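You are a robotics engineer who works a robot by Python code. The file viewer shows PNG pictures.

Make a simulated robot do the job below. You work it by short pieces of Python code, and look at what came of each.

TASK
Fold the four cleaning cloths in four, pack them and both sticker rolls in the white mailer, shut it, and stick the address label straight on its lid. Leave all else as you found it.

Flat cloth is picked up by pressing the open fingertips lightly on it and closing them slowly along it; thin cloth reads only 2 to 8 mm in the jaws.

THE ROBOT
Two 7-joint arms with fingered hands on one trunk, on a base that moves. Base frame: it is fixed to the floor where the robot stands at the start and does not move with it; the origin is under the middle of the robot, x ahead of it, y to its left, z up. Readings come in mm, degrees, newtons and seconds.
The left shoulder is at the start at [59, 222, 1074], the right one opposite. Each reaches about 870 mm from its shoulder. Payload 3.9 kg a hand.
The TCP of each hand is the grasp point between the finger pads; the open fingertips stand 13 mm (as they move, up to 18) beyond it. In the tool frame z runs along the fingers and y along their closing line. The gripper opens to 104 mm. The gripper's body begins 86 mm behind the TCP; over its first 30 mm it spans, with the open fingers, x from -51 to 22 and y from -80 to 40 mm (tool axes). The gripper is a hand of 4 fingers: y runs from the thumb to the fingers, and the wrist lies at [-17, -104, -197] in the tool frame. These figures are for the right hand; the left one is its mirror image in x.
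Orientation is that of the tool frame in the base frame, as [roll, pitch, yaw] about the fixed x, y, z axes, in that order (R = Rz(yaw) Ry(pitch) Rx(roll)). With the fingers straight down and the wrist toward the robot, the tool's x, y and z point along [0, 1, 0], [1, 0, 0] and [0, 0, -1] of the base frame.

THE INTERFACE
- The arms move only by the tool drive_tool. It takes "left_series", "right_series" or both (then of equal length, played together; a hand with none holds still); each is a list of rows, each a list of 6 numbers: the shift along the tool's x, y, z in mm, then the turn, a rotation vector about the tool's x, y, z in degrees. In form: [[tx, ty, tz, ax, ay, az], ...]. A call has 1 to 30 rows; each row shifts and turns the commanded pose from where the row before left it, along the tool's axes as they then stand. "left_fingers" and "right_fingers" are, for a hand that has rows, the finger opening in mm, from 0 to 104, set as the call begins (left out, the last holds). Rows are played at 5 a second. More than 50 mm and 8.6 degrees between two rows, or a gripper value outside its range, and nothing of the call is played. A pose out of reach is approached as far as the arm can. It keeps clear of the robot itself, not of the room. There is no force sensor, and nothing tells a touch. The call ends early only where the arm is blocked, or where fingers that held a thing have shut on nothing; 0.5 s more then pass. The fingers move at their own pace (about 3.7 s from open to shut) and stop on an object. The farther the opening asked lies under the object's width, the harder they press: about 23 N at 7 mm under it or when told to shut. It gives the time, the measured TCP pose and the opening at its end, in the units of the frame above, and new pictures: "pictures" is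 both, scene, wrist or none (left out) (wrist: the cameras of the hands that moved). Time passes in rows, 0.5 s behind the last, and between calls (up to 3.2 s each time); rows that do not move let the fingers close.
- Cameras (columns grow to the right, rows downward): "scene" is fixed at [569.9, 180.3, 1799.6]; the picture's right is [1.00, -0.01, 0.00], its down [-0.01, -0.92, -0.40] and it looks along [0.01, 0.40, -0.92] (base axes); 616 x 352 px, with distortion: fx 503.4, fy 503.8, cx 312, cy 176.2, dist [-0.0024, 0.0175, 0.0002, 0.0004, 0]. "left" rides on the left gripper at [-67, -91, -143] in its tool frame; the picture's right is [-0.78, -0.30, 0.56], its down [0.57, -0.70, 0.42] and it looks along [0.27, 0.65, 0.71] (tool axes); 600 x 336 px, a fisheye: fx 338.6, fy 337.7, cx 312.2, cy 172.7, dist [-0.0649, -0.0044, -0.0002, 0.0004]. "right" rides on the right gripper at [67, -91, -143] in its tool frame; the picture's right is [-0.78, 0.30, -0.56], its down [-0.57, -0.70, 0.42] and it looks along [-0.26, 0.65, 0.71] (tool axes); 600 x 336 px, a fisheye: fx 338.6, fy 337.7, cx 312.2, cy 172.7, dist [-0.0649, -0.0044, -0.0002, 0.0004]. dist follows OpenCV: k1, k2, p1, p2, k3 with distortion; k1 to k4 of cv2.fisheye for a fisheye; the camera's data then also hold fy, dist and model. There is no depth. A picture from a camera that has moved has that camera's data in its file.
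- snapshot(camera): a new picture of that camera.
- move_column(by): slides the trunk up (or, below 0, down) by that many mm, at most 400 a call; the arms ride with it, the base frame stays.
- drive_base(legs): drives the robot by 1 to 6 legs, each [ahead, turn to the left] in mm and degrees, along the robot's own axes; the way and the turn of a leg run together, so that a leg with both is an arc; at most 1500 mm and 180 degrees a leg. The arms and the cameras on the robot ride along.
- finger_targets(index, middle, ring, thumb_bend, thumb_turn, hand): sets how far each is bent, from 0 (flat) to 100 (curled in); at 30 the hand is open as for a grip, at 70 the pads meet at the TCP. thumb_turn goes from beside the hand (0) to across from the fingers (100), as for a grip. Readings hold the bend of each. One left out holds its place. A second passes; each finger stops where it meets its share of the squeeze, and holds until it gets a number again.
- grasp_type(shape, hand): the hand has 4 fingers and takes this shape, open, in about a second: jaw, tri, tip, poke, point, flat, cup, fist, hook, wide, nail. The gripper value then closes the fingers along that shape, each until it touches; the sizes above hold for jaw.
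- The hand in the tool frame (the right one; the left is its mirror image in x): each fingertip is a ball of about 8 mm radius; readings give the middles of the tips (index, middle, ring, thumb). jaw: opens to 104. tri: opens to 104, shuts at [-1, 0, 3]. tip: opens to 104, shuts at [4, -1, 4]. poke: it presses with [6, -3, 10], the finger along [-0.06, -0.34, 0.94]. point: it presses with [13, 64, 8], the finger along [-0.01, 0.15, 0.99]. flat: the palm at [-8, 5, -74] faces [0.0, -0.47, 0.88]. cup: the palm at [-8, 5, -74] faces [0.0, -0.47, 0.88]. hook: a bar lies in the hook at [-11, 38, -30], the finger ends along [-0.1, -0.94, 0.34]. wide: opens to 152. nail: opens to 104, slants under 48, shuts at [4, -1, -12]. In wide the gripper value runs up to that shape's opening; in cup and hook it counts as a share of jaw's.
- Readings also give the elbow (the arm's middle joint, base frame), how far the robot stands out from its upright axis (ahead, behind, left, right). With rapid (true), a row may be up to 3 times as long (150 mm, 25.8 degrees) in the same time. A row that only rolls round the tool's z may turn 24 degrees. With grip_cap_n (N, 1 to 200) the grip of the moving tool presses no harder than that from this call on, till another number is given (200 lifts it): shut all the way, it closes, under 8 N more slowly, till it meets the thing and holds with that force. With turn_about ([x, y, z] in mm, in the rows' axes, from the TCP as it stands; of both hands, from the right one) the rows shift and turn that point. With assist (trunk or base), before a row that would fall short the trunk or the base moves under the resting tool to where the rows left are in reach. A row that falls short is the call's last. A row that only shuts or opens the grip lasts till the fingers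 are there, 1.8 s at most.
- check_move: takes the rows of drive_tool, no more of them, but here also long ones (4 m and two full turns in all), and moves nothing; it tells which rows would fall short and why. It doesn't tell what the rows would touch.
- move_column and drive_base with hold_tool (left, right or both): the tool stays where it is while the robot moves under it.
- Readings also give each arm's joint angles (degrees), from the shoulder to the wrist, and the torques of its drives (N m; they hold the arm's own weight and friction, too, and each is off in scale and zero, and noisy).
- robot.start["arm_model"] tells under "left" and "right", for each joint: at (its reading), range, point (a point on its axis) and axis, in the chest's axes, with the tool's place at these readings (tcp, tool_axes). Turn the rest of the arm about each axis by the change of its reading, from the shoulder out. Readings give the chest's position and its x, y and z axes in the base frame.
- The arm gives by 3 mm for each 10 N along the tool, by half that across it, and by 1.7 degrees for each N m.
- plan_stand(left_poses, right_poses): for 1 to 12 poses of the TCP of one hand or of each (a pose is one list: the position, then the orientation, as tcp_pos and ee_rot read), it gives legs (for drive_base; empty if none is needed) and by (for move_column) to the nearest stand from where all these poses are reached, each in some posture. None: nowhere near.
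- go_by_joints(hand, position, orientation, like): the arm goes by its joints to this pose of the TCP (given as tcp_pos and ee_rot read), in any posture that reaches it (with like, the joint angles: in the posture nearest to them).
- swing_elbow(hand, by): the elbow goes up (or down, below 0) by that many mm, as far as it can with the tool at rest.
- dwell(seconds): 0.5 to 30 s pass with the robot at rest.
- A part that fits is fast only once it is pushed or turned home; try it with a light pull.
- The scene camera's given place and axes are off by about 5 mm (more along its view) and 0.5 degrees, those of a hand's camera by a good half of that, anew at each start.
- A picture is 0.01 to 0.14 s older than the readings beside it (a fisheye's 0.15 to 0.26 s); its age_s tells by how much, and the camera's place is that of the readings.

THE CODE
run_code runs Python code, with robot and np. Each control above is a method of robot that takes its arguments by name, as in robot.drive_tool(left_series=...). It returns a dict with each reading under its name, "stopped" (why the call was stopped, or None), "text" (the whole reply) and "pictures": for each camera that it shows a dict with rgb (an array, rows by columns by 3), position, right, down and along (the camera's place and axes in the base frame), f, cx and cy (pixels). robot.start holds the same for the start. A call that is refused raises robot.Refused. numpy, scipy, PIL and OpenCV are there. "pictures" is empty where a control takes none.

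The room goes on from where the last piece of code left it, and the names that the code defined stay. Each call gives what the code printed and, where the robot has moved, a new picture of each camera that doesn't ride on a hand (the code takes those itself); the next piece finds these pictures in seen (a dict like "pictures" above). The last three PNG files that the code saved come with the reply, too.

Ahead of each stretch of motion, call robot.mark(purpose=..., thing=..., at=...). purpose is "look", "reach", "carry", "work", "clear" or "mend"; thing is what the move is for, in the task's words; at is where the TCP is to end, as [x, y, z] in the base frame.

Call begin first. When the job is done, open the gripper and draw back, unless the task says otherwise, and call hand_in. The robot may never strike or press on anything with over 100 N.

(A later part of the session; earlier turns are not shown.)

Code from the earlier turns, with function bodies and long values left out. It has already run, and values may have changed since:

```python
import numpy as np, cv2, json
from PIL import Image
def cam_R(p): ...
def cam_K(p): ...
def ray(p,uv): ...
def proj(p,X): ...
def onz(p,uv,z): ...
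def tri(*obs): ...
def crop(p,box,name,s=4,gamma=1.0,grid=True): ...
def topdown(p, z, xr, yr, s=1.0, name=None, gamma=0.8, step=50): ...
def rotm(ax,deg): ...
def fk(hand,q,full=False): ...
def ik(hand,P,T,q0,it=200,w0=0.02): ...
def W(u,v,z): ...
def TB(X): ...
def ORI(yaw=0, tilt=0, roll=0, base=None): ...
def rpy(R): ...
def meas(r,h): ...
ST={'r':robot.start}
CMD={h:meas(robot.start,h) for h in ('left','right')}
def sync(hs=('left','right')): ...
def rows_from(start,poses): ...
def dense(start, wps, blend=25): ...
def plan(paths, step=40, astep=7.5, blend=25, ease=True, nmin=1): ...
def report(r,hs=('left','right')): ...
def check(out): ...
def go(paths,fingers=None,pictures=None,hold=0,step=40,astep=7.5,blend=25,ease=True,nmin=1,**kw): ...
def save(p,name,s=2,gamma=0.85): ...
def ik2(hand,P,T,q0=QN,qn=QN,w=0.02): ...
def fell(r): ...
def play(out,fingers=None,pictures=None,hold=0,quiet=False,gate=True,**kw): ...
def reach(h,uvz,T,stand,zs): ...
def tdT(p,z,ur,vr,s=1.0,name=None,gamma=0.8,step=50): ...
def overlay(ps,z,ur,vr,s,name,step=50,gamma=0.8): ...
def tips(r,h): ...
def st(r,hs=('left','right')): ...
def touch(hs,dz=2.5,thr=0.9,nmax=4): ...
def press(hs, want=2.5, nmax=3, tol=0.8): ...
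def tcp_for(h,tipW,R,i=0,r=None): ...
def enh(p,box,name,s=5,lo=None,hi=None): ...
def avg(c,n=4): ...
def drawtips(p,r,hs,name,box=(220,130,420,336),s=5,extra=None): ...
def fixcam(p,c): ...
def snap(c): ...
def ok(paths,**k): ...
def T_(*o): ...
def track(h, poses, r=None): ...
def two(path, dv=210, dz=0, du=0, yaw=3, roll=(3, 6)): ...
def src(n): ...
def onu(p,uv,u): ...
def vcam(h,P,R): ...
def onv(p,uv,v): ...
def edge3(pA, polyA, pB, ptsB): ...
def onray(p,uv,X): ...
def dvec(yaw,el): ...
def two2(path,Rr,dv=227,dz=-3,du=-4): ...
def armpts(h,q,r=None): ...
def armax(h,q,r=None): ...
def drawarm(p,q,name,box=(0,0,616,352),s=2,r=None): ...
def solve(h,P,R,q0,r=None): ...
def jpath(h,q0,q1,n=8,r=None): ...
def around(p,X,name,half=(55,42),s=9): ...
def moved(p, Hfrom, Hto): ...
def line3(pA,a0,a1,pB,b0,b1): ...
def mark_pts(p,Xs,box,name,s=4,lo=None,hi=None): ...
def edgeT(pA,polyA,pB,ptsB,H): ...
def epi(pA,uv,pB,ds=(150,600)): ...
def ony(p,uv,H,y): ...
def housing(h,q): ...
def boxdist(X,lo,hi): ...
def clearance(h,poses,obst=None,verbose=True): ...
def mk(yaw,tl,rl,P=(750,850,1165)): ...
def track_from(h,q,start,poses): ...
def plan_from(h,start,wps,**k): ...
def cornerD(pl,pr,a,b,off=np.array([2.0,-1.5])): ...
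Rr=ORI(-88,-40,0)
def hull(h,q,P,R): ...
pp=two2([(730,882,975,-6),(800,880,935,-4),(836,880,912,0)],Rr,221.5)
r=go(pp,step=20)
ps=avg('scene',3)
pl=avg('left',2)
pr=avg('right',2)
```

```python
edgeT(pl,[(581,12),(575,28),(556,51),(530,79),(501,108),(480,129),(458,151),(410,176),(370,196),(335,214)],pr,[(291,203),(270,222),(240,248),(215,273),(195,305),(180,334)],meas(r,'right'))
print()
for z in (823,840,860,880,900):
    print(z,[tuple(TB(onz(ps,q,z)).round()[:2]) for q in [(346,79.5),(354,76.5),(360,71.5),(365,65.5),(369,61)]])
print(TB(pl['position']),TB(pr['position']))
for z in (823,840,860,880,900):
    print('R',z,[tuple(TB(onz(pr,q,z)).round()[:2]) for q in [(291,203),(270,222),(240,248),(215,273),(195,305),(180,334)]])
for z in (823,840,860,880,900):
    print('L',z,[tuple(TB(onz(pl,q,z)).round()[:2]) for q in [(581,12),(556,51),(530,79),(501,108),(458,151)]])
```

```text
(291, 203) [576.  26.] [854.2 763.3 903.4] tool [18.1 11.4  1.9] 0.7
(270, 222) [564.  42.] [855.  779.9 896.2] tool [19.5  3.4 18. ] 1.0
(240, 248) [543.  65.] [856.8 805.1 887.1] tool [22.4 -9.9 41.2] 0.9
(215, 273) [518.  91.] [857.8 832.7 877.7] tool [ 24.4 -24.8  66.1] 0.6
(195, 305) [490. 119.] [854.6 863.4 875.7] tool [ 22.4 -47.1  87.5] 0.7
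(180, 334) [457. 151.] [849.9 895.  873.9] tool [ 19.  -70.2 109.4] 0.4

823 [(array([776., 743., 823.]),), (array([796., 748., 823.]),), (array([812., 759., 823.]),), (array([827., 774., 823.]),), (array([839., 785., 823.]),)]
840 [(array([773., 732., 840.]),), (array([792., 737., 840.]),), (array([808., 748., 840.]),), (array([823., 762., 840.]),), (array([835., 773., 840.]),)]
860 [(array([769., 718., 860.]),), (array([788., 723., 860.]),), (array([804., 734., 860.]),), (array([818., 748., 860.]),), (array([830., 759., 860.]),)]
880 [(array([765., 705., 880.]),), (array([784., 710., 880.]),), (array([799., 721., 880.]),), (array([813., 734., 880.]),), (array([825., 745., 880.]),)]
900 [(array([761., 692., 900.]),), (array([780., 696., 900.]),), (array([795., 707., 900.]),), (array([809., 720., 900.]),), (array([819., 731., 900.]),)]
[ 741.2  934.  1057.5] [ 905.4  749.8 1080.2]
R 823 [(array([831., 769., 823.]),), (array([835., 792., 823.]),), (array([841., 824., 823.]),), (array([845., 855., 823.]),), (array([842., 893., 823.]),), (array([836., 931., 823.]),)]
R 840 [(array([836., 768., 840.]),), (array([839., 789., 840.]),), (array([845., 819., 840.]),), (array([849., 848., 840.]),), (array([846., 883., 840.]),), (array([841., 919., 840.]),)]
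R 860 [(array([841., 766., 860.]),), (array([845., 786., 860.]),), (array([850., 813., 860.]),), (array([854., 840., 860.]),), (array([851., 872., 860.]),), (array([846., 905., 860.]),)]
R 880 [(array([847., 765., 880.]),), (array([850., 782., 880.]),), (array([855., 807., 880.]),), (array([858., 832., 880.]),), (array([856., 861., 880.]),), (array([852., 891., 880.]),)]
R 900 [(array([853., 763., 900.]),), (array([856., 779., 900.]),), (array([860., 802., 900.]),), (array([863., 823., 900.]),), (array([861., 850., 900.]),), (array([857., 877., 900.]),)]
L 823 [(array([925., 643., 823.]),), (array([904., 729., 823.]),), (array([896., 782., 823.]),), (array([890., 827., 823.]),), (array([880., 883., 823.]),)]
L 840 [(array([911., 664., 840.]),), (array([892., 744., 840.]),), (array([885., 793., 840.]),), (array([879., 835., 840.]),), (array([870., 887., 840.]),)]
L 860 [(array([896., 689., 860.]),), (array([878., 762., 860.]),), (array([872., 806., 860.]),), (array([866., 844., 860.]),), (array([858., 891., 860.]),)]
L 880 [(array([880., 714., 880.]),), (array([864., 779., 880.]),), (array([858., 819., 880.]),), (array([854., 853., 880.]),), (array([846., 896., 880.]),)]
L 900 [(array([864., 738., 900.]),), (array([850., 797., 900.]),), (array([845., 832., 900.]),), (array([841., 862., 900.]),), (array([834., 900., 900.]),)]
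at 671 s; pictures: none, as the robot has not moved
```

```python
ang=10.3; ea=np.array([np.cos(np.radians(ang)),np.sin(np.radians(ang))]); eb=np.array([-ea[1],ea[0]])
C0=np.array([695.5,720.])
def cf(a,b,z,h): 
    p=C0+a*ea+b*eb
    return W(p[0]-(5 if h=='left' else 0),p[1],z)
for h in ('left','right'):
    p=TB(CMD[h][0])[:2]-C0+([5,0] if h=='left' else [0,0]); print(h,p@ea,p@eb)
Rr2=ORI(-88+ang,-40,0)
pp={'left':[(cf(140,241.5,900,'left'),ORI(7,10,-4)),(cf(34,242,849,'left'),ORI(ang,32,-4))],
    'right':[(cf(130,21,903,'right'),ORI(-81,-40,0)),(cf(37,20.5,853,'right'),Rr2)]}
print(ok(pp,step=18))
o=plan(pp,step=18)
for h in o: clearance(h,o[h])
print([round(np.linalg.norm(a[0]-b[0]),1) for a,b in zip(o['left'],o['right'])])
```

```text
left 187.63043261034798 241.08636058154323
right 147.04185692414308 23.33462689437999
ok
left {'lid': (366, 2, 11), 'dustL': (280, 2, 11), 'dustR': (676, 4, 11), 'front': (319, 10, 11), 'wallL': (319, 10, 11), 'wallR': (629, 10, 11), 'table': (7, 10, 20)} end q [ 11.  16. -80.  68. -61. -72. 126.   0.   0.]
right {'lid': (112, 7, 4), 'dustL': (22, 6, 4), 'dustR': (425, 10, 6), 'front': (151, 10, 14), 'wallL': (109, 10, 14), 'wallR': (420, 10, 14), 'table': (9, 10, 19)} end q [ 45.  56. -90.  92.  65. -49. 131.   0.   0.]
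[np.float64(221.2), np.float64(221.0), np.float64(221.1), np.float64(221.4), np.float64(221.7), np.float64(221.8), np.float64(221.9), np.float64(222.1), np.float64(222.3), np.float64(222.5), np.float64(222.6)]
at 671 s; pictures: scene
```

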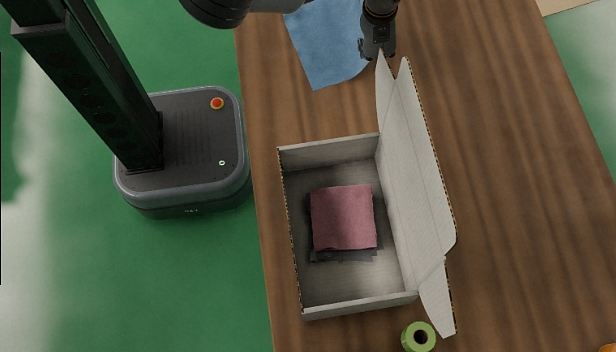

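```python
Rr2=ORI(-84,-40,0)
pp={'left':[(cf(140,241.5,900,'left'),ORI(7,10,-4)),(cf(34,241.5,849,'left'),ORI(ang,32,-4))],
    'right':[(cf(120,22,901,'right'),ORI(-87,-40,0)),(cf(37,21,853,'right'),Rr2)]}
print(ok(pp,step=18))
o=plan(pp,step=18)
qq=clearance('right',o['right'])
robot.mark(purpose='work',thing='blue cleaning cloth',at=list(cf(37,21,853,'right').round()))
r=play(o)
ps=avg('scene',3); pl=avg('left',2); pr=avg('right',2)
crop(ps,(240,0,420,130),'s.png',6)
Image.fromarray(np.vstack([pl['rgb'],pr['rgb']])).resize((1200,1344),Image.BICUBIC).save('w.png')
```

```text
ok
right {'lid': (115, 6, 4), 'dustL': (26, 6, 4), 'dustR': (425, 7, 6), 'front': (148, 10, 14), 'wallL': (112, 10, 14), 'wallR': (423, 10, 14), 'table': (9, 10, 19)} end q [ 44.  57. -89.  93.  64. -48. 138.   0.   0.]
left uvz [679.9 963.2 849.1] err [-0.8 -0.5  0.1] aerr [ 0.2 -0.  -0.1] gap 0.0 q [ 11.  16. -81.  68. -61. -72. 125.]
right uvz [728.2 747.9 852.6] err [ 0.1  0.6 -0.4] aerr [ 0.2 -0.1 -0.2] gap 0.0 q [ 46.  57. -91.  93.  64. -48. 139.]
t 673.2
at 673 s; pictures: scene, s.png, w.png
```

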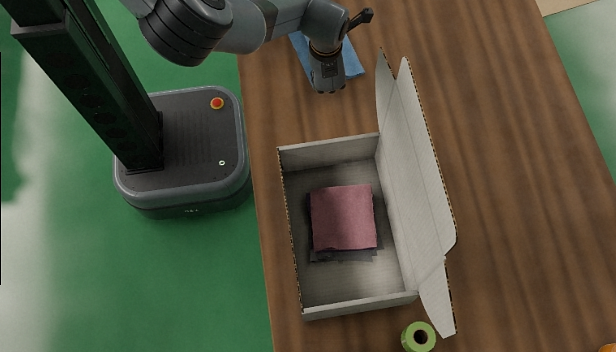

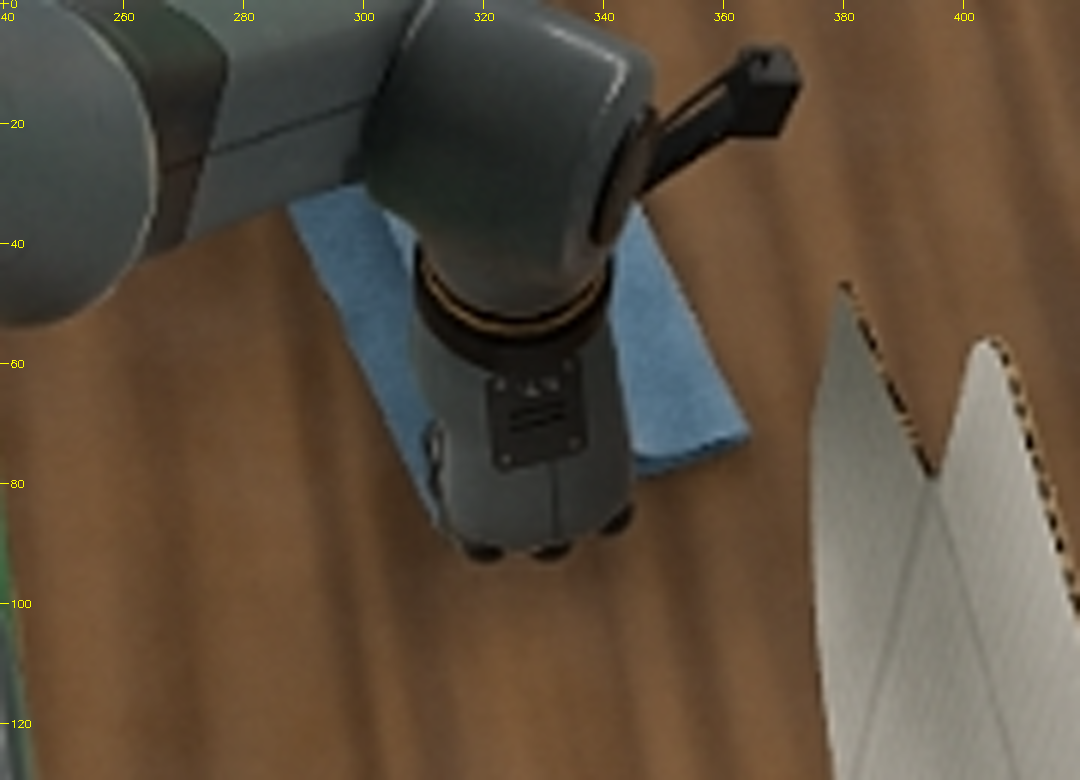

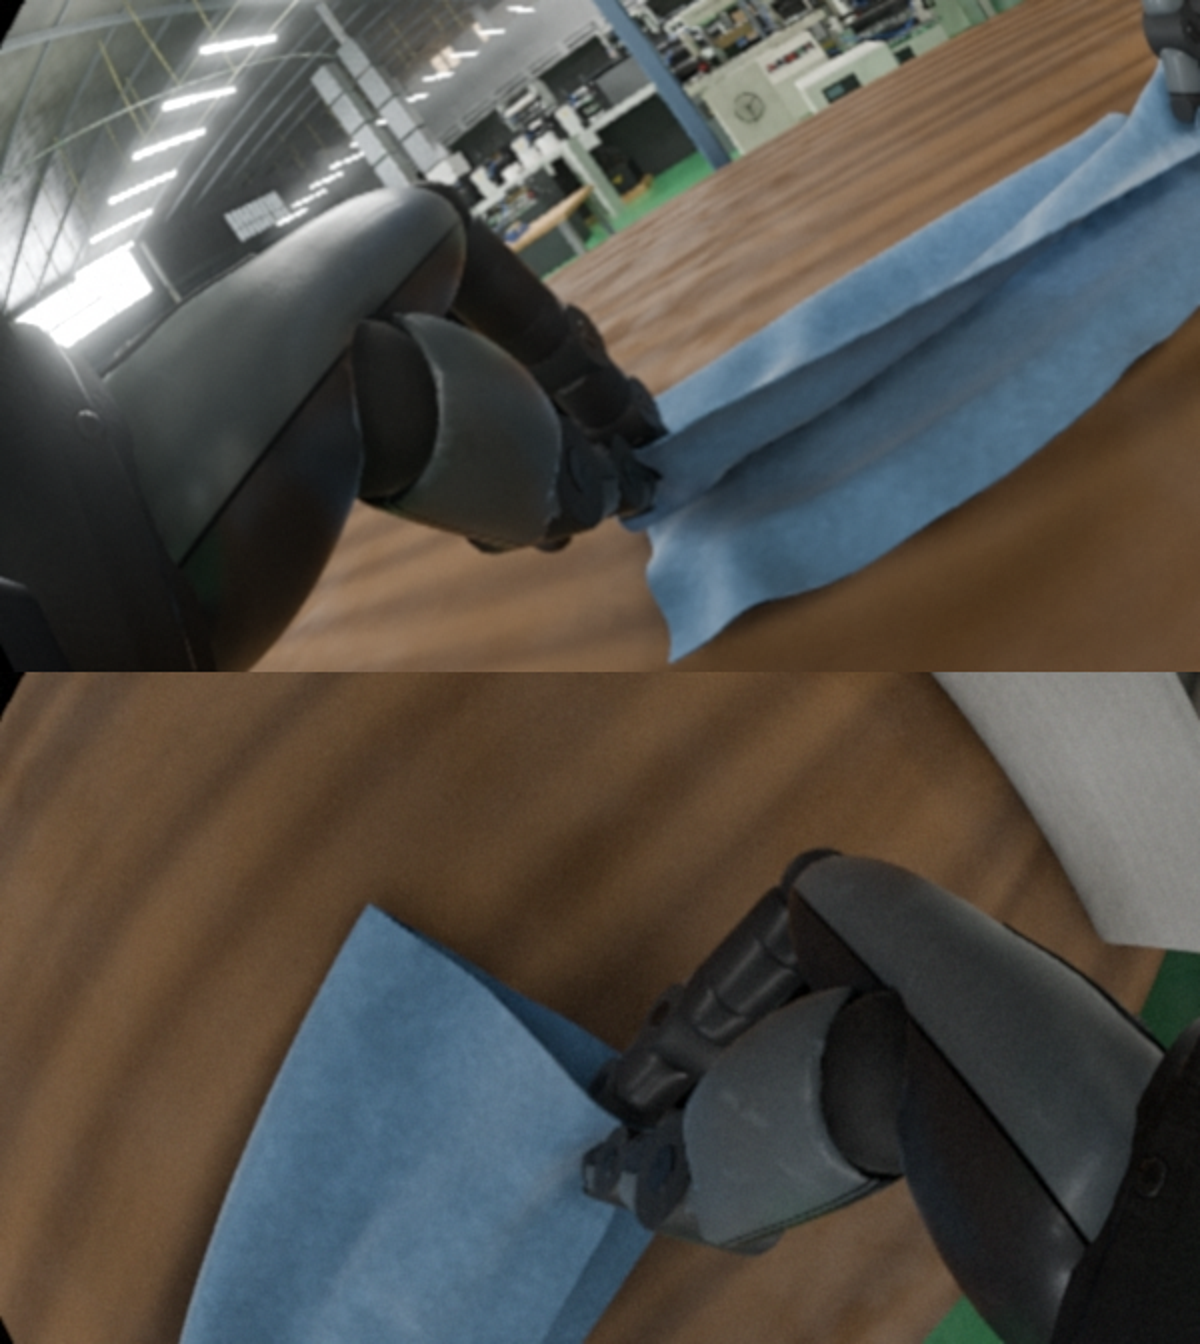

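```python
def ab(X,h='right'):
    p=TB(X).ravel()[:2]-C0+([5,0] if h=='left' else [0,0]); return (round(float(p@ea),1),round(float(p@eb),1))
print('scene near',[ab(onz(ps,q,823)) for q in [(287.5,34),(296,52),(310,83)]])
print('scene fold',[ab(onz(ps,q,828)) for q in [(364.5,72),(355,52),(346,34)]])
print('R fold',[ab(onz(pr,q,828)) for q in [(185,116),(150,177),(120,246),(92,330)]])
print('R near',[ab(onz(pr,q,824)) for q in [(324,287),(293,334)]])
print('L near',[ab(onz(pl,q,821),'left') for q in [(336,331),(375,303),(430,284),(500,238),(598,155)]])
print('L fold',[ab(onz(pl,q,826),'left') for q in [(330,199),(400,155),(480,101),(558,57)]])
edgeT(pl,[(599,77),(560,97),(520,120),(480,143),(420,175),(330,218)],pr,[(306,270),(290,302),(273,334)],meas(r,'right'))
crop(pl,(290,30,600,336),'a.png',4,0.8)
```

```text
scene near [(-2.7, 177.5), (-0.5, 120.3), (1.7, 26.9)]
scene fold [(129.5, 9.9), (129.6, 70.0), (128.6, 126.4)]
R fold [(129.9, 2.5), (130.6, 43.7), (129.6, 94.0), (128.4, 175.7)]
R near [(-1.5, 53.7), (-2.9, 97.2)]
L near [(-10.8, 248.5), (-4.7, 226.1), (-11.9, 198.4), (-11.9, 160.7), (-12.8, 91.2)]
L fold [(126.2, 243.3), (123.3, 176.8), (122.1, 95.9), (99.7, 12.0)]
(306, 270) [594.  80.] [707.3 768.4 832.8] tool [-18.8  -4.4  29.6] 0.9
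(290, 302) [574.  90.] [702.5 790.8 837.6] tool [-21.3 -25.   40.7] 0.2
(273, 334) [548. 104.] [697.1 814.8 842.2] tool [-24.2 -46.6  52.9] 1.1
at 673 s; pictures: a.png
```

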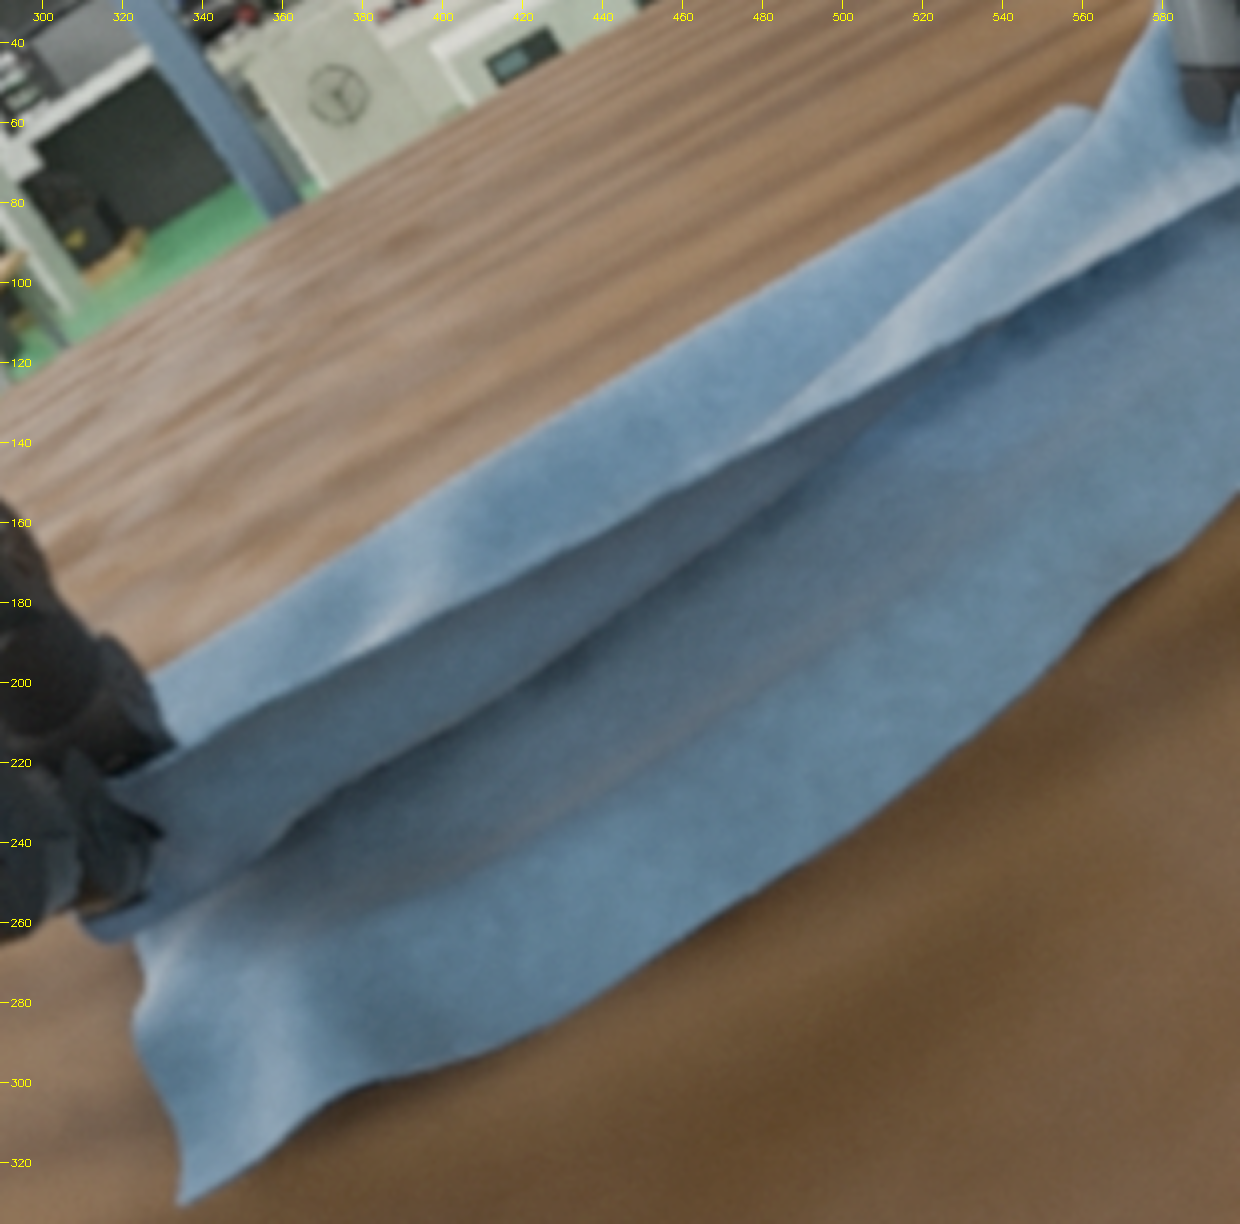

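```python
RL=CMD['left'][1]; RRr=CMD['right'][1]
p1={'left':[(cf(23,241.5,847,'left'),RL)],'right':[(cf(33,21,851,'right'),RRr)]}
print(ok(p1))
r=go(p1,step=12,nmin=2)
robot.mark(purpose='clear',thing='blue cleaning cloth',at=list(cf(-14,-8,905,'right').round()))
r=play({h:[CMD[h]] for h in ('left','right')},fingers={'left':18,'right':18},hold=2,gate=False)
p2={'left':[(cf(-4,262,848,'left'),RL),(cf(-24,283,862,'left'),RL),(cf(-36,295,905,'left'),ORI(ang,26,-4))],
    'right':[(cf(5,9,852,'right'),RRr),(cf(-15,-10,866,'right'),RRr),(cf(-12,-7,905,'right'),RRr)]}
print(ok(p2,step=14))
o=plan(p2,step=[12,16,25],blend=10)
clearance('right',o['right'])
r=play(o)
ps=avg('scene',3); pl=avg('left',2); pr=avg('right',2)
crop(ps,(240,0,420,130),'s.png',6)
Image.fromarray(np.vstack([pl['rgb'],pr['rgb']])).resize((1200,1344),Image.BICUBIC).save('w.png')
```

```text
ok
left uvz [669.8 960.9 847.6] err [-0.2 -0.9  0.6] aerr [ 0.1 -0.  -0.1] gap 0.0 q [ 10.  16. -81.  68. -62. -73. 126.]
right uvz [724.3 747.1 850.9] err [ 0.1  0.5 -0.1] aerr [ 0.1 -0.1 -0.2] gap 0.0 q [ 45.  57. -91.  94.  64. -47. 139.]
t 674.1
left uvz [669.1 961.7 847.2] err [-0.9 -0.1  0.2] aerr [ 0.2 -0.   0. ] gap 18.5 q [ 10.  16. -81.  68. -62. -73. 126.]
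right uvz [723.9 746.1 851.1] err [-0.3 -0.5  0.1] aerr [ 0.1 -0.1 -0.2] gap 18.4 q [ 45.  57. -91.  94.  64. -47. 139.]
t 675.5
ok
right {'lid': (109, 5, 4), 'dustL': (43, 0, 4), 'dustR': (401, 5, 4), 'front': (90, 5, 14), 'wallL': (73, 5, 14), 'wallR': (384, 5, 14), 'table': (7, 0, 19)} end q [ 45.  72. -91. 110.  62. -48. 141.   0.   0.]
left uvz [ 601.8 1004.1  905.6] err [-0.5  0.3  0.6] aerr [ 0.2  0.1 -0.2] gap 18.4 q [  2.  32. -81.  97. -59. -78. 115.]
right uvz [684.9 710.9 904.8] err [-0.  -0.1 -0.2] aerr [ 0.  -0.1 -0.2] gap 18.4 q [ 44.  72. -89. 110.  62. -49. 140.]
t 677.6
at 678 s; pictures: scene, s.png, w.png
```

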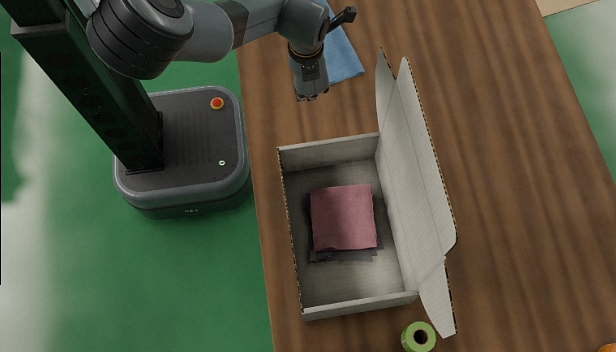

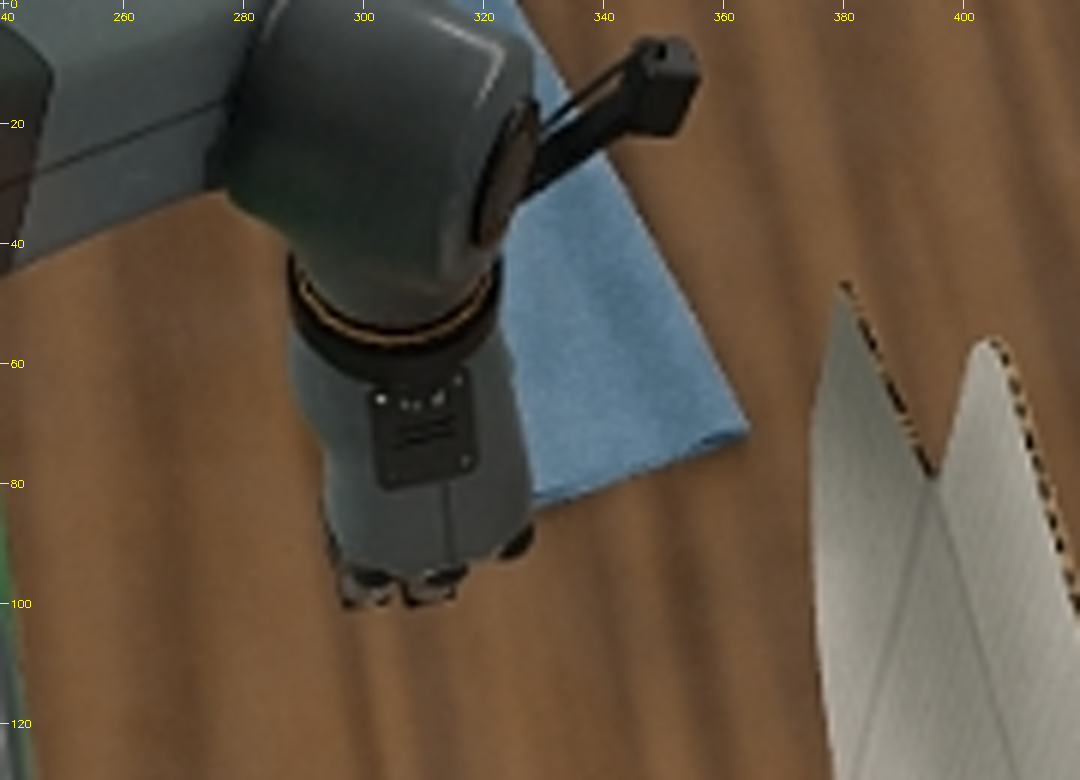

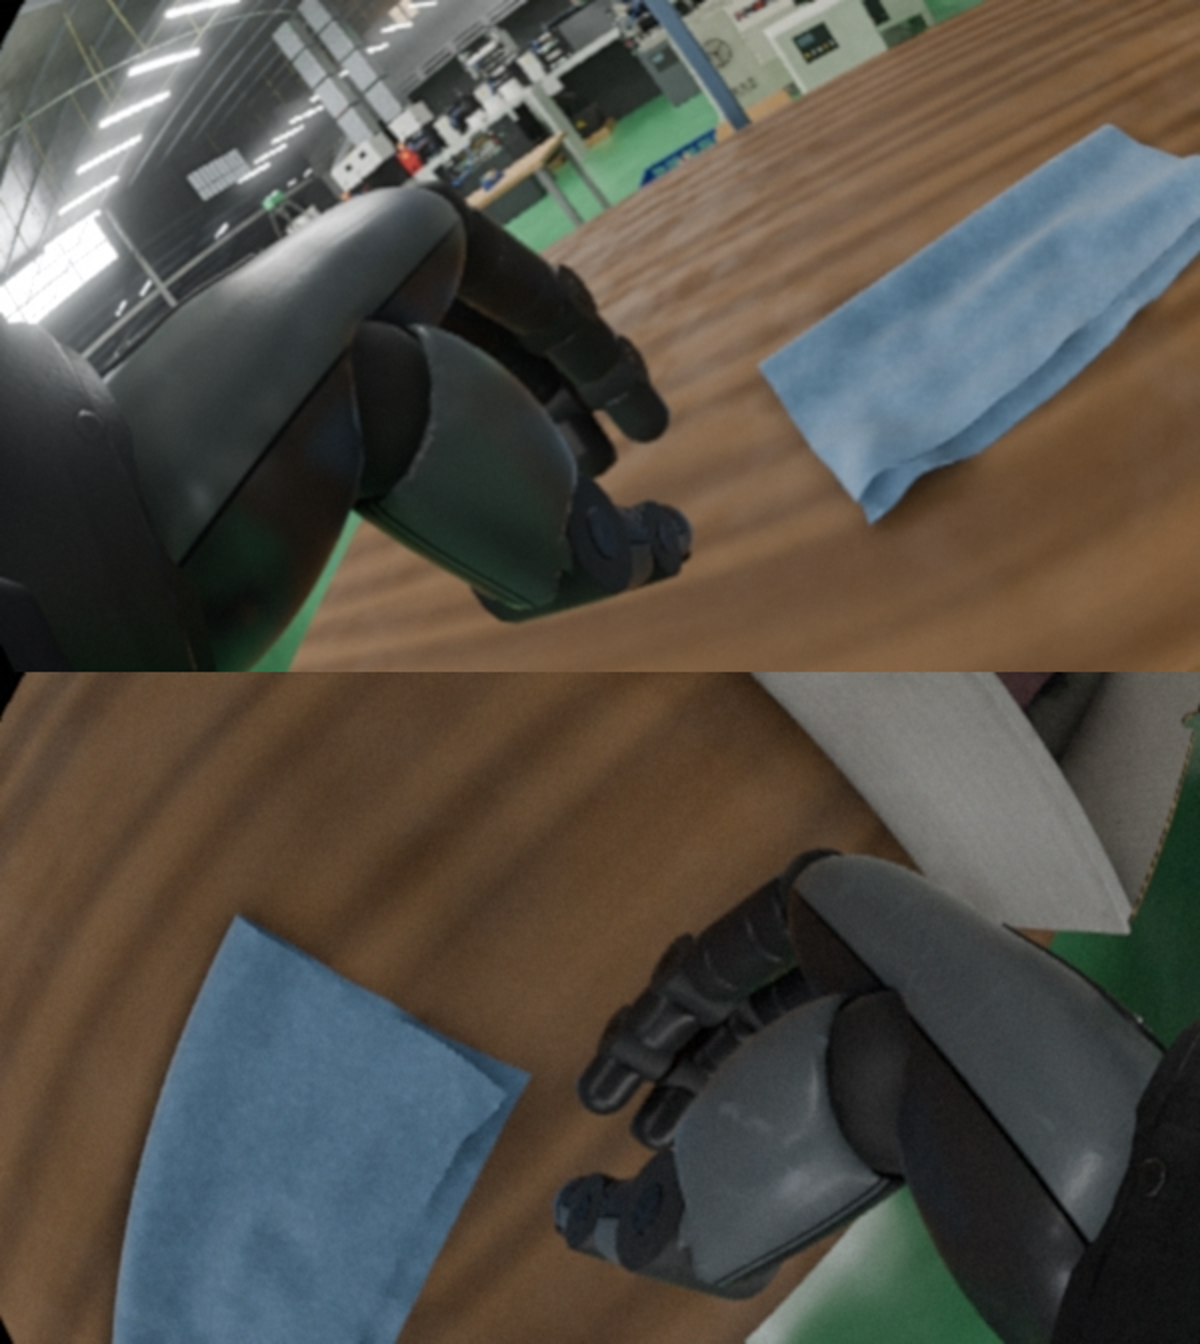

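```python
print('R',[ab(onz(pr,q,z)) for q,z in [((119,122),828),((265,202),824),((252,214),828)]])
print('L',[ab(onz(pl,q,z),'left') for q,z in [((380,184),825),((435.5,261.5),821),((431,247),827),((554,62),826)]])
print('scene',ab(onz(ps,(364.5,71.5),828)))
for h in ('left','right'): print(h,ST['r'][h+'_joint angles'],ST['r'][h+'_elbow'])
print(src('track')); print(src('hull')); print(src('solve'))
```

```text
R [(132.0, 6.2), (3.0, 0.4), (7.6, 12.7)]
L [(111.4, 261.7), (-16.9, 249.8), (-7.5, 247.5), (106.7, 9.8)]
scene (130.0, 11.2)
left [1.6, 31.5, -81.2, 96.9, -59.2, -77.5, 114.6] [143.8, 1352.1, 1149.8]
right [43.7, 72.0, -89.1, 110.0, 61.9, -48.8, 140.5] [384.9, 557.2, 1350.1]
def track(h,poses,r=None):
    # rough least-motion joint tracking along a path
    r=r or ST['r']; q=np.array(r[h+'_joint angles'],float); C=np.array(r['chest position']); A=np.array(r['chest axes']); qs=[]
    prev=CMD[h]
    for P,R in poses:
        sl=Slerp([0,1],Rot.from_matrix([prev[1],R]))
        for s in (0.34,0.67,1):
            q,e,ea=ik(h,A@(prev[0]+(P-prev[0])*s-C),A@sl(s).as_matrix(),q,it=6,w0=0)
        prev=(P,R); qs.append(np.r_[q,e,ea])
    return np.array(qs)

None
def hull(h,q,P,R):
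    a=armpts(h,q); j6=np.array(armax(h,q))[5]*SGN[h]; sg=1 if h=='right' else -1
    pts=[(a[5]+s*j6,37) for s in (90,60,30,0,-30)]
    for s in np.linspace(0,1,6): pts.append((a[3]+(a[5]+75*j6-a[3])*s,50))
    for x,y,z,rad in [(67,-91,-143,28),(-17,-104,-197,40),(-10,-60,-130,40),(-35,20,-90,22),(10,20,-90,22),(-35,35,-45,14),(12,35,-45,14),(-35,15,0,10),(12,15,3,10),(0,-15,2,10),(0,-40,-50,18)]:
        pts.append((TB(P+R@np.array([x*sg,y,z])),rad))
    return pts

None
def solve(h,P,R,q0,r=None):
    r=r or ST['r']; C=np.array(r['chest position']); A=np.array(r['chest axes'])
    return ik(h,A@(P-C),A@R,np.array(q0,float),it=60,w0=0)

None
at 678 s; pictures: none, as the robot has not moved
```

```python
Pc=cf(66.5,131,0,'right'); uc,vc=TB(Pc)[:2]; print(uc,vc)
for mid in [(66,-12,24),(72,-14,20)]:
    pp={'right':[(W(688,745,945),ORI(-40,-25,24)),(W(700,790,942),ORI(20,-10,27)),(W(724,835,915),ORI(*mid)),(W(uc,vc,868),ORI(100.3,0.5,0))]}
    print(ok(pp,step=30))
    o=plan(pp,step=30,blend=30)
    qq=clearance('right',o['right']); print(qq[::3].round())
```

```text
737.5052648423388 860.7792872745313
ok
right {'lid': (100, 19, 10), 'dustL': (26, 20, 10), 'dustR': (398, 17, 9), 'front': (102, 0, 14), 'wallL': (85, 0, 14), 'wallR': (391, 0, 14), 'table': (33, 26, 19)} end q [  66.   38. -124.   66.   -3.   34.   52.    0.    0.]
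[[  43.   73.  -89.  111.   58.  -48.  140.    0.    0.]
 [  40.   76.  -90.  118.   34.  -42.  140.    0.    0.]
 [  37.   78.  -91.  117.   17.  -33.  134.    0.    0.]
 [  43.   77.  -96.  113.   15.  -20.  117.    0.    0.]
 [  53.   73. -106.  107.   16.   -6.  102.    0.    0.]
 [  70.   62. -125.   96.   15.   10.   96.    0.    0.]
 [  78.   47. -135.   81.   10.   26.   95.    0.    0.]
 [  76.   40. -134.   72.    5.   33.   83.    0.    0.]
 [  69.   39. -128.   68.   -0.   33.   63.    0.    0.]]
ok
right {'lid': (106, 19, 10), 'dustL': (28, 20, 10), 'dustR': (400, 16, 9), 'front': (102, 0, 14), 'wallL': (85, 0, 14), 'wallR': (391, 0, 14), 'table': (33, 26, 19)} end q [  67.   38. -125.   66.   -2.   34.   52.    0.    0.]
[[  43.   73.  -89.  111.   58.  -48.  140.    0.    0.]
 [  40.   76.  -90.  118.   34.  -42.  140.    0.    0.]
 [  37.   78.  -91.  117.   17.  -33.  133.    0.    0.]
 [  43.   77.  -96.  113.   15.  -20.  117.    0.    0.]
 [  53.   73. -107.  107.   16.   -6.  101.    0.    0.]
 [  71.   62. -126.   97.   14.    9.   96.    0.    0.]
 [  80.   48. -137.   85.   10.   23.   94.    0.    0.]
 [  80.   38. -139.   74.    4.   32.   86.    0.    0.]
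 [  71.   39. -129.   69.   -0.   32.   64.    0.    0.]]
at 678 s; pictures: scene
```

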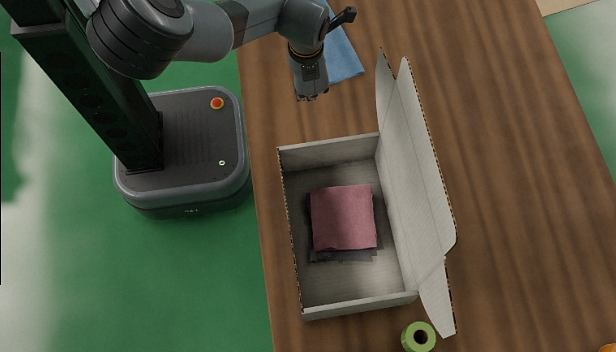

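```python
def carry(dz=10):
    c=[(696,830,1020,90,-4),(692,680,1078,90,-15),(696,490,1085,89,-28),(698,345,1040,89,-30),(698,324,977+dz,89,-32),(698,351,942+dz,89,-30),(698,416,880+dz,90,-27),(698,450,863+dz,90,-25)]
    return [(W(u,v,z),ORI(y,t)) for u,v,z,y,t in c]
def full(app):
    pp={'right':app+[(W(uc,vc,834),ORI(100.3,0.5,0)),(W(uc-8,vc,975),ORI(97,0,0))]+carry()}
    return plan(pp,step=30,blend=30)['right']
cands={
'A':[(W(688,745,945),ORI(-40,-25,24)),(W(700,790,942),ORI(20,-10,27)),(W(724,835,915),ORI(66,-12,24)),(W(uc,vc,868),ORI(100.3,0.5,0))],
'B':[(W(680,790,940),ORI(20,-10,27)),(W(700,850,915),ORI(62,-12,24)),(W(uc,vc,868),ORI(100.3,0.5,0))],
'C':[(W(680,780,940),ORI(10,-25,25)),(W(700,840,915),ORI(62,-22,18)),(W(uc,vc,868),ORI(100.3,0.5,0))],
'D':[(W(680,780,940),ORI(10,-5,35)),(W(700,840,915),ORI(62,-12,32)),(W(uc-8,vc-5,890),ORI(95,-12,15)),(W(uc,vc,868),ORI(100.3,0.5,0))],
'E':[(W(670,780,940),ORI(0,5,20)),(W(690,850,915),ORI(55,10,25)),(W(uc-8,vc,890),ORI(90,8,12)),(W(uc,vc,868),ORI(100.3,0.5,0))],
}
for k,a in cands.items():
    o=plan({'right':a},step=30,blend=30)['right']; print(k,len(o)); q1=clearance('right',o); print(q1[::4,:7].round().tolist())
    q2=clearance('right',full(a))
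```

```text
A 27
right {'lid': (100, 19, 10), 'dustL': (26, 20, 10), 'dustR': (398, 17, 9), 'front': (102, 0, 14), 'wallL': (85, 0, 14), 'wallR': (391, 0, 14), 'table': (33, 26, 19)} end q [  66.   38. -124.   66.   -3.   34.   52.    0.    0.]
[[43.0, 73.0, -89.0, 111.0, 58.0, -48.0, 140.0], [38.0, 77.0, -90.0, 119.0, 25.0, -40.0, 140.0], [40.0, 77.0, -94.0, 115.0, 15.0, -24.0, 123.0], [53.0, 73.0, -106.0, 107.0, 16.0, -6.0, 102.0], [74.0, 57.0, -130.0, 92.0, 14.0, 15.0, 96.0], [77.0, 40.0, -137.0, 73.0, 7.0, 33.0, 89.0], [69.0, 39.0, -128.0, 68.0, -0.0, 33.0, 63.0]]
right {'lid': (21, 53, 4), 'dustL': (24, 19, 10), 'dustR': (120, 51, 13), 'front': (72, 57, 15), 'wallL': (8, 57, 14), 'wallR': (100, 51, 20), 'table': (11, 26, 19)} end q [  60.   65. -133.   55.  -11.   40.   44.    0.    0.]
B 27
right {'lid': (113, 0, 4), 'dustL': (57, 26, 10), 'dustR': (407, 0, 4), 'front': (101, 0, 14), 'wallL': (83, 0, 14), 'wallR': (389, 0, 14), 'table': (33, 26, 19)} end q [  72.   36. -134.   69.   13.   33.   43.    0.    0.]
[[44.0, 72.0, -89.0, 111.0, 60.0, -48.0, 138.0], [43.0, 74.0, -92.0, 114.0, 45.0, -37.0, 123.0], [43.0, 75.0, -95.0, 113.0, 34.0, -24.0, 106.0], [48.0, 74.0, -102.0, 110.0, 28.0, -9.0, 86.0], [76.0, 57.0, -133.0, 99.0, 31.0, 10.0, 79.0], [82.0, 39.0, -143.0, 83.0, 24.0, 26.0, 75.0], [75.0, 37.0, -136.0, 73.0, 16.0, 30.0, 52.0]]
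right {'lid': (21, 53, 4), 'dustL': (47, 57, 14), 'dustR': (119, 51, 13), 'front': (72, 57, 15), 'wallL': (8, 57, 14), 'wallR': (100, 51, 20), 'table': (14, 26, 19)} end q [  60.   65. -133.   55.  -11.   40.   44.    0.    0.]
C 27
right {'lid': (111, 0, 4), 'dustL': (58, 14, 4), 'dustR': (406, 0, 4), 'front': (101, 0, 14), 'wallL': (83, 0, 14), 'wallR': (389, 0, 14), 'table': (33, 26, 19)} end q [ 50.  42. -83.  78. 111. -42. -79.   0.   0.]
[[44.0, 72.0, -89.0, 110.0, 61.0, -48.0, 138.0], [45.0, 73.0, -92.0, 112.0, 55.0, -39.0, 115.0], [49.0, 73.0, -96.0, 113.0, 56.0, -30.0, 89.0], [59.0, 69.0, -103.0, 110.0, 70.0, -24.0, 54.0], [65.0, 57.0, -104.0, 102.0, 90.0, -31.0, 16.0], [63.0, 49.0, -99.0, 93.0, 98.0, -36.0, -17.0], [54.0, 45.0, -88.0, 84.0, 108.0, -38.0, -61.0]]
right {'lid': (11, 51, 10), 'dustL': (27, 57, 10), 'dustR': (119, 51, 13), 'front': (72, 57, 15), 'wallL': (8, 57, 14), 'wallR': (100, 51, 20), 'table': (15, 26, 19)} end q [ 48.  69. -93.  69. 117. -44. -97.   0.   0.]
D 29
right {'lid': (83, 19, 10), 'dustL': (9, 20, 10), 'dustR': (374, 17, 9), 'front': (101, 0, 14), 'wallL': (83, 0, 14), 'wallR': (366, 14, 9), 'table': (33, 28, 19)} end q [  57.   40. -106.   61.  -28.   39.   65.    0.    0.]
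[[43.0, 72.0, -89.0, 111.0, 59.0, -47.0, 139.0], [39.0, 76.0, -91.0, 114.0, 35.0, -33.0, 131.0], [31.0, 77.0, -87.0, 111.0, 12.0, -17.0, 122.0], [22.0, 73.0, -77.0, 102.0, -5.0, 2.0, 109.0], [55.0, 63.0, -109.0, 87.0, -12.0, 23.0, 114.0], [65.0, 45.0, -117.0, 67.0, -19.0, 42.0, 110.0], [68.0, 36.0, -119.0, 59.0, -28.0, 46.0, 94.0], [57.0, 40.0, -106.0, 61.0, -28.0, 39.0, 65.0]]
right {'lid': (22, 53, 4), 'dustL': (9, 19, 10), 'dustR': (119, 53, 13), 'front': (72, 59, 15), 'wallL': (8, 59, 14), 'wallR': (100, 53, 20), 'table': (16, 28, 19)} end q [  55.   66. -121.   52.  -22.   42.   49.    0.    0.]
E 28
right {'lid': (88, 23, 10), 'dustL': (6, 24, 10), 'dustR': (388, 20, 9), 'front': (85, 17, 0), 'wallL': (79, 19, 0), 'wallR': (358, 17, 9), 'table': (33, 27, 19)} end q [ 38.  37. -68.  56. -69.  54.  78.   0.   0.]
[[43.0, 72.0, -90.0, 111.0, 58.0, -48.0, 140.0], [39.0, 74.0, -92.0, 117.0, 26.0, -44.0, 139.0], [32.0, 75.0, -92.0, 116.0, -6.0, -38.0, 137.0], [25.0, 74.0, -86.0, 110.0, -39.0, -25.0, 138.0], [11.0, 62.0, -57.0, 93.0, -58.0, 16.0, 128.0], [22.0, 48.0, -58.0, 73.0, -55.0, 45.0, 106.0], [36.0, 37.0, -64.0, 53.0, -60.0, 61.0, 85.0]]
right {'lid': (26, 52, 4), 'dustL': (8, 24, 10), 'dustR': (113, 54, 10), 'front': (72, 58, 15), 'wallL': (8, 58, 14), 'wallR': (100, 52, 20), 'table': (14, 27, 19)} end q [ 30.  64. -67.  46. -67.  55.  61.   0.   0.]
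at 678 s; pictures: none, as the robot has not moved
```

```python
robot.mark(purpose='reach',thing='blue cleaning cloth',at=list(W(uc,vc,832).round()))
pp={'right':cands['C']}
print(ok(pp,step=30,blend=30))
r=go(pp,fingers={'right':44},step=30,blend=30)
ps=avg('scene',2); pl=avg('left',2); pr=avg('right',2)
crop(ps,(240,0,420,130),'s.png',6)
Image.fromarray(np.vstack([pl['rgb'],pr['rgb']])).resize((1200,1344),Image.BICUBIC).save('w.png')
print(tips(r,'right').round(1))
```

```text
ok
right uvz [736.8 860.9 867.2] err [-0.7  0.2 -0.8] aerr [ 0.2  0.1 -0. ] gap 43.1 q [ 50.  42. -82.  78. 111. -43. -79.]
t 683.5
[[722.9 888.  863.8]
 [742.2 891.3 863.5]
 [763.3 896.1 866.9]
 [742.2 830.8 863.5]]
at 683 s; pictures: scene, s.png, w.png
```

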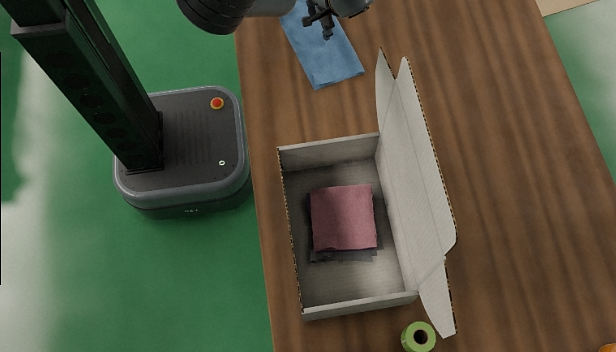

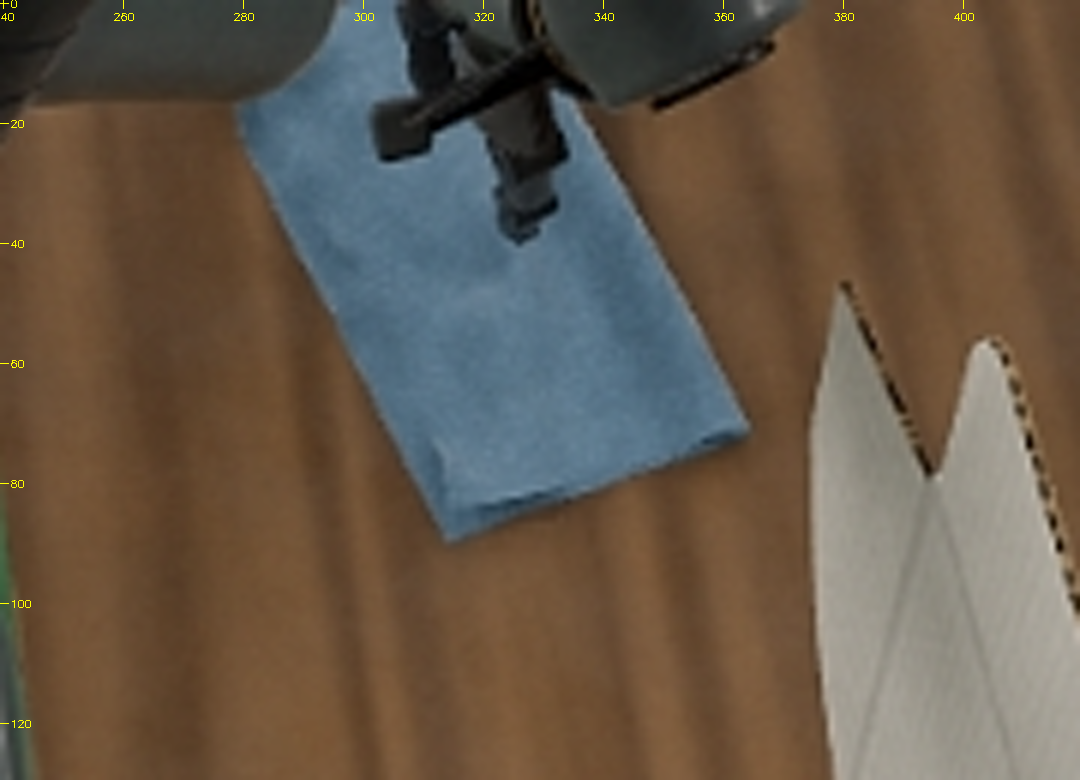

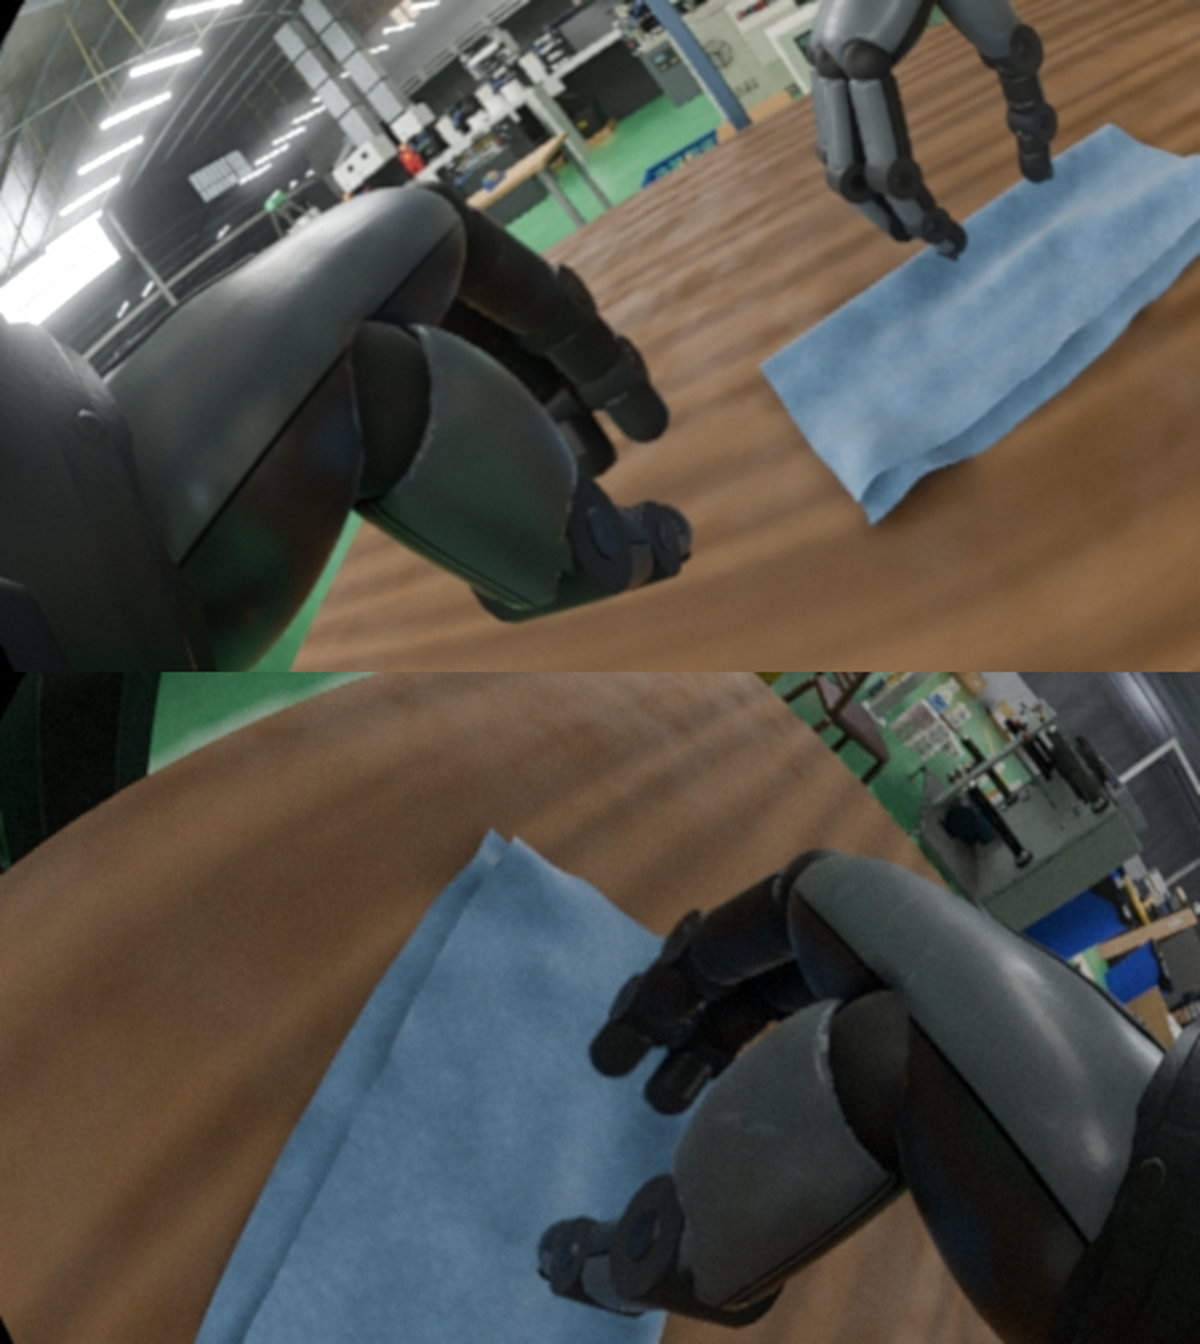

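```python
print('R',[ab(onz(pr,q,z)) for q,z in [((246.5,79),825),((257,83),831),((329,131),828),((98,334),824),((122,334),828),((331,330),828)]])
print('scene',[ab(onz(ps,q,z)) for q,z in [((364.5,71.5),828),((314,90),823),((315,85),828)]])
print(ab(meas(r,'right')[0]))
```

```text
R [(-13.5, 248.9), (-4.3, 245.7), (69.4, 256.0), (-3.5, 30.0), (7.9, 38.3), (124.2, 101.1)]
scene [(130.0, 11.2), (3.9, 5.9), (9.5, 14.8)]
(65.9, 131.3)
at 683 s; pictures: none, as the robot has not moved
```

```python
R2=ORI(101.5,0.5,0)
r=go({'right':[(cf(63,130,831.3,'right'),R2)]},step=14,hold=1)
st(r,['right'])
```

```text
right uvz [734.1 860.1 834.9] err [-0.1  1.   3.6] aerr [0.1 0.  0. ] gap 43.8 q [ 48.  37. -82.  70. 113. -44. -85.]
t 684.6
right err [-0.1  1.   3.6] tipz [831.4 831.2 834.6 831.3] gap 43.8 tq [10.18, 3.29, 4.3, 1.66, -0.12, 0.05, -0.12] bend [53.0, 54.0, 53.0, 53.0, 100.0]
at 685 s; pictures: scene
```

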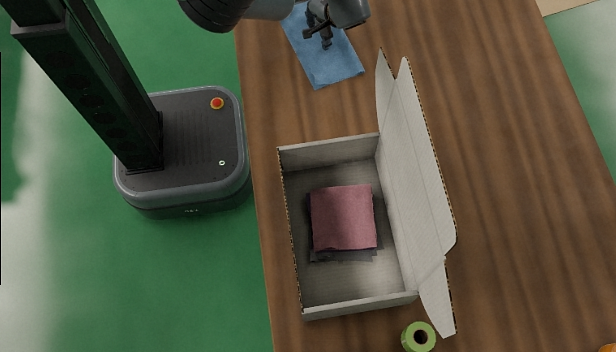

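```python
r=play({'right':[CMD['right']]},fingers={'right':0},hold=9,gate=False)
st(r,['right'])
pl=avg('left',2); pr=avg('right',2)
crop(pl,(350,30,600,290),'a.png',4,0.8)
crop(pr,(60,50,420,336),'b.png',3,0.7)
```

```text
right uvz [734.3 860.8 835.9] err [0.1 1.6 4.6] aerr [ 0.2 -0.1  0. ] gap 0.0 q [ 48.  37. -82.  70. 113. -44. -85.]
t 688.9
right err [0.1 1.6 4.6] tipz [831.4 832.  835.3 833.5] gap 0.0 tq [9.12, 4.45, 3.72, 0.92, -0.5, 0.16, -0.16] bend [70.0, 71.0, 72.0, 70.0, 100.0]
at 689 s; pictures: scene, a.png, b.png
```

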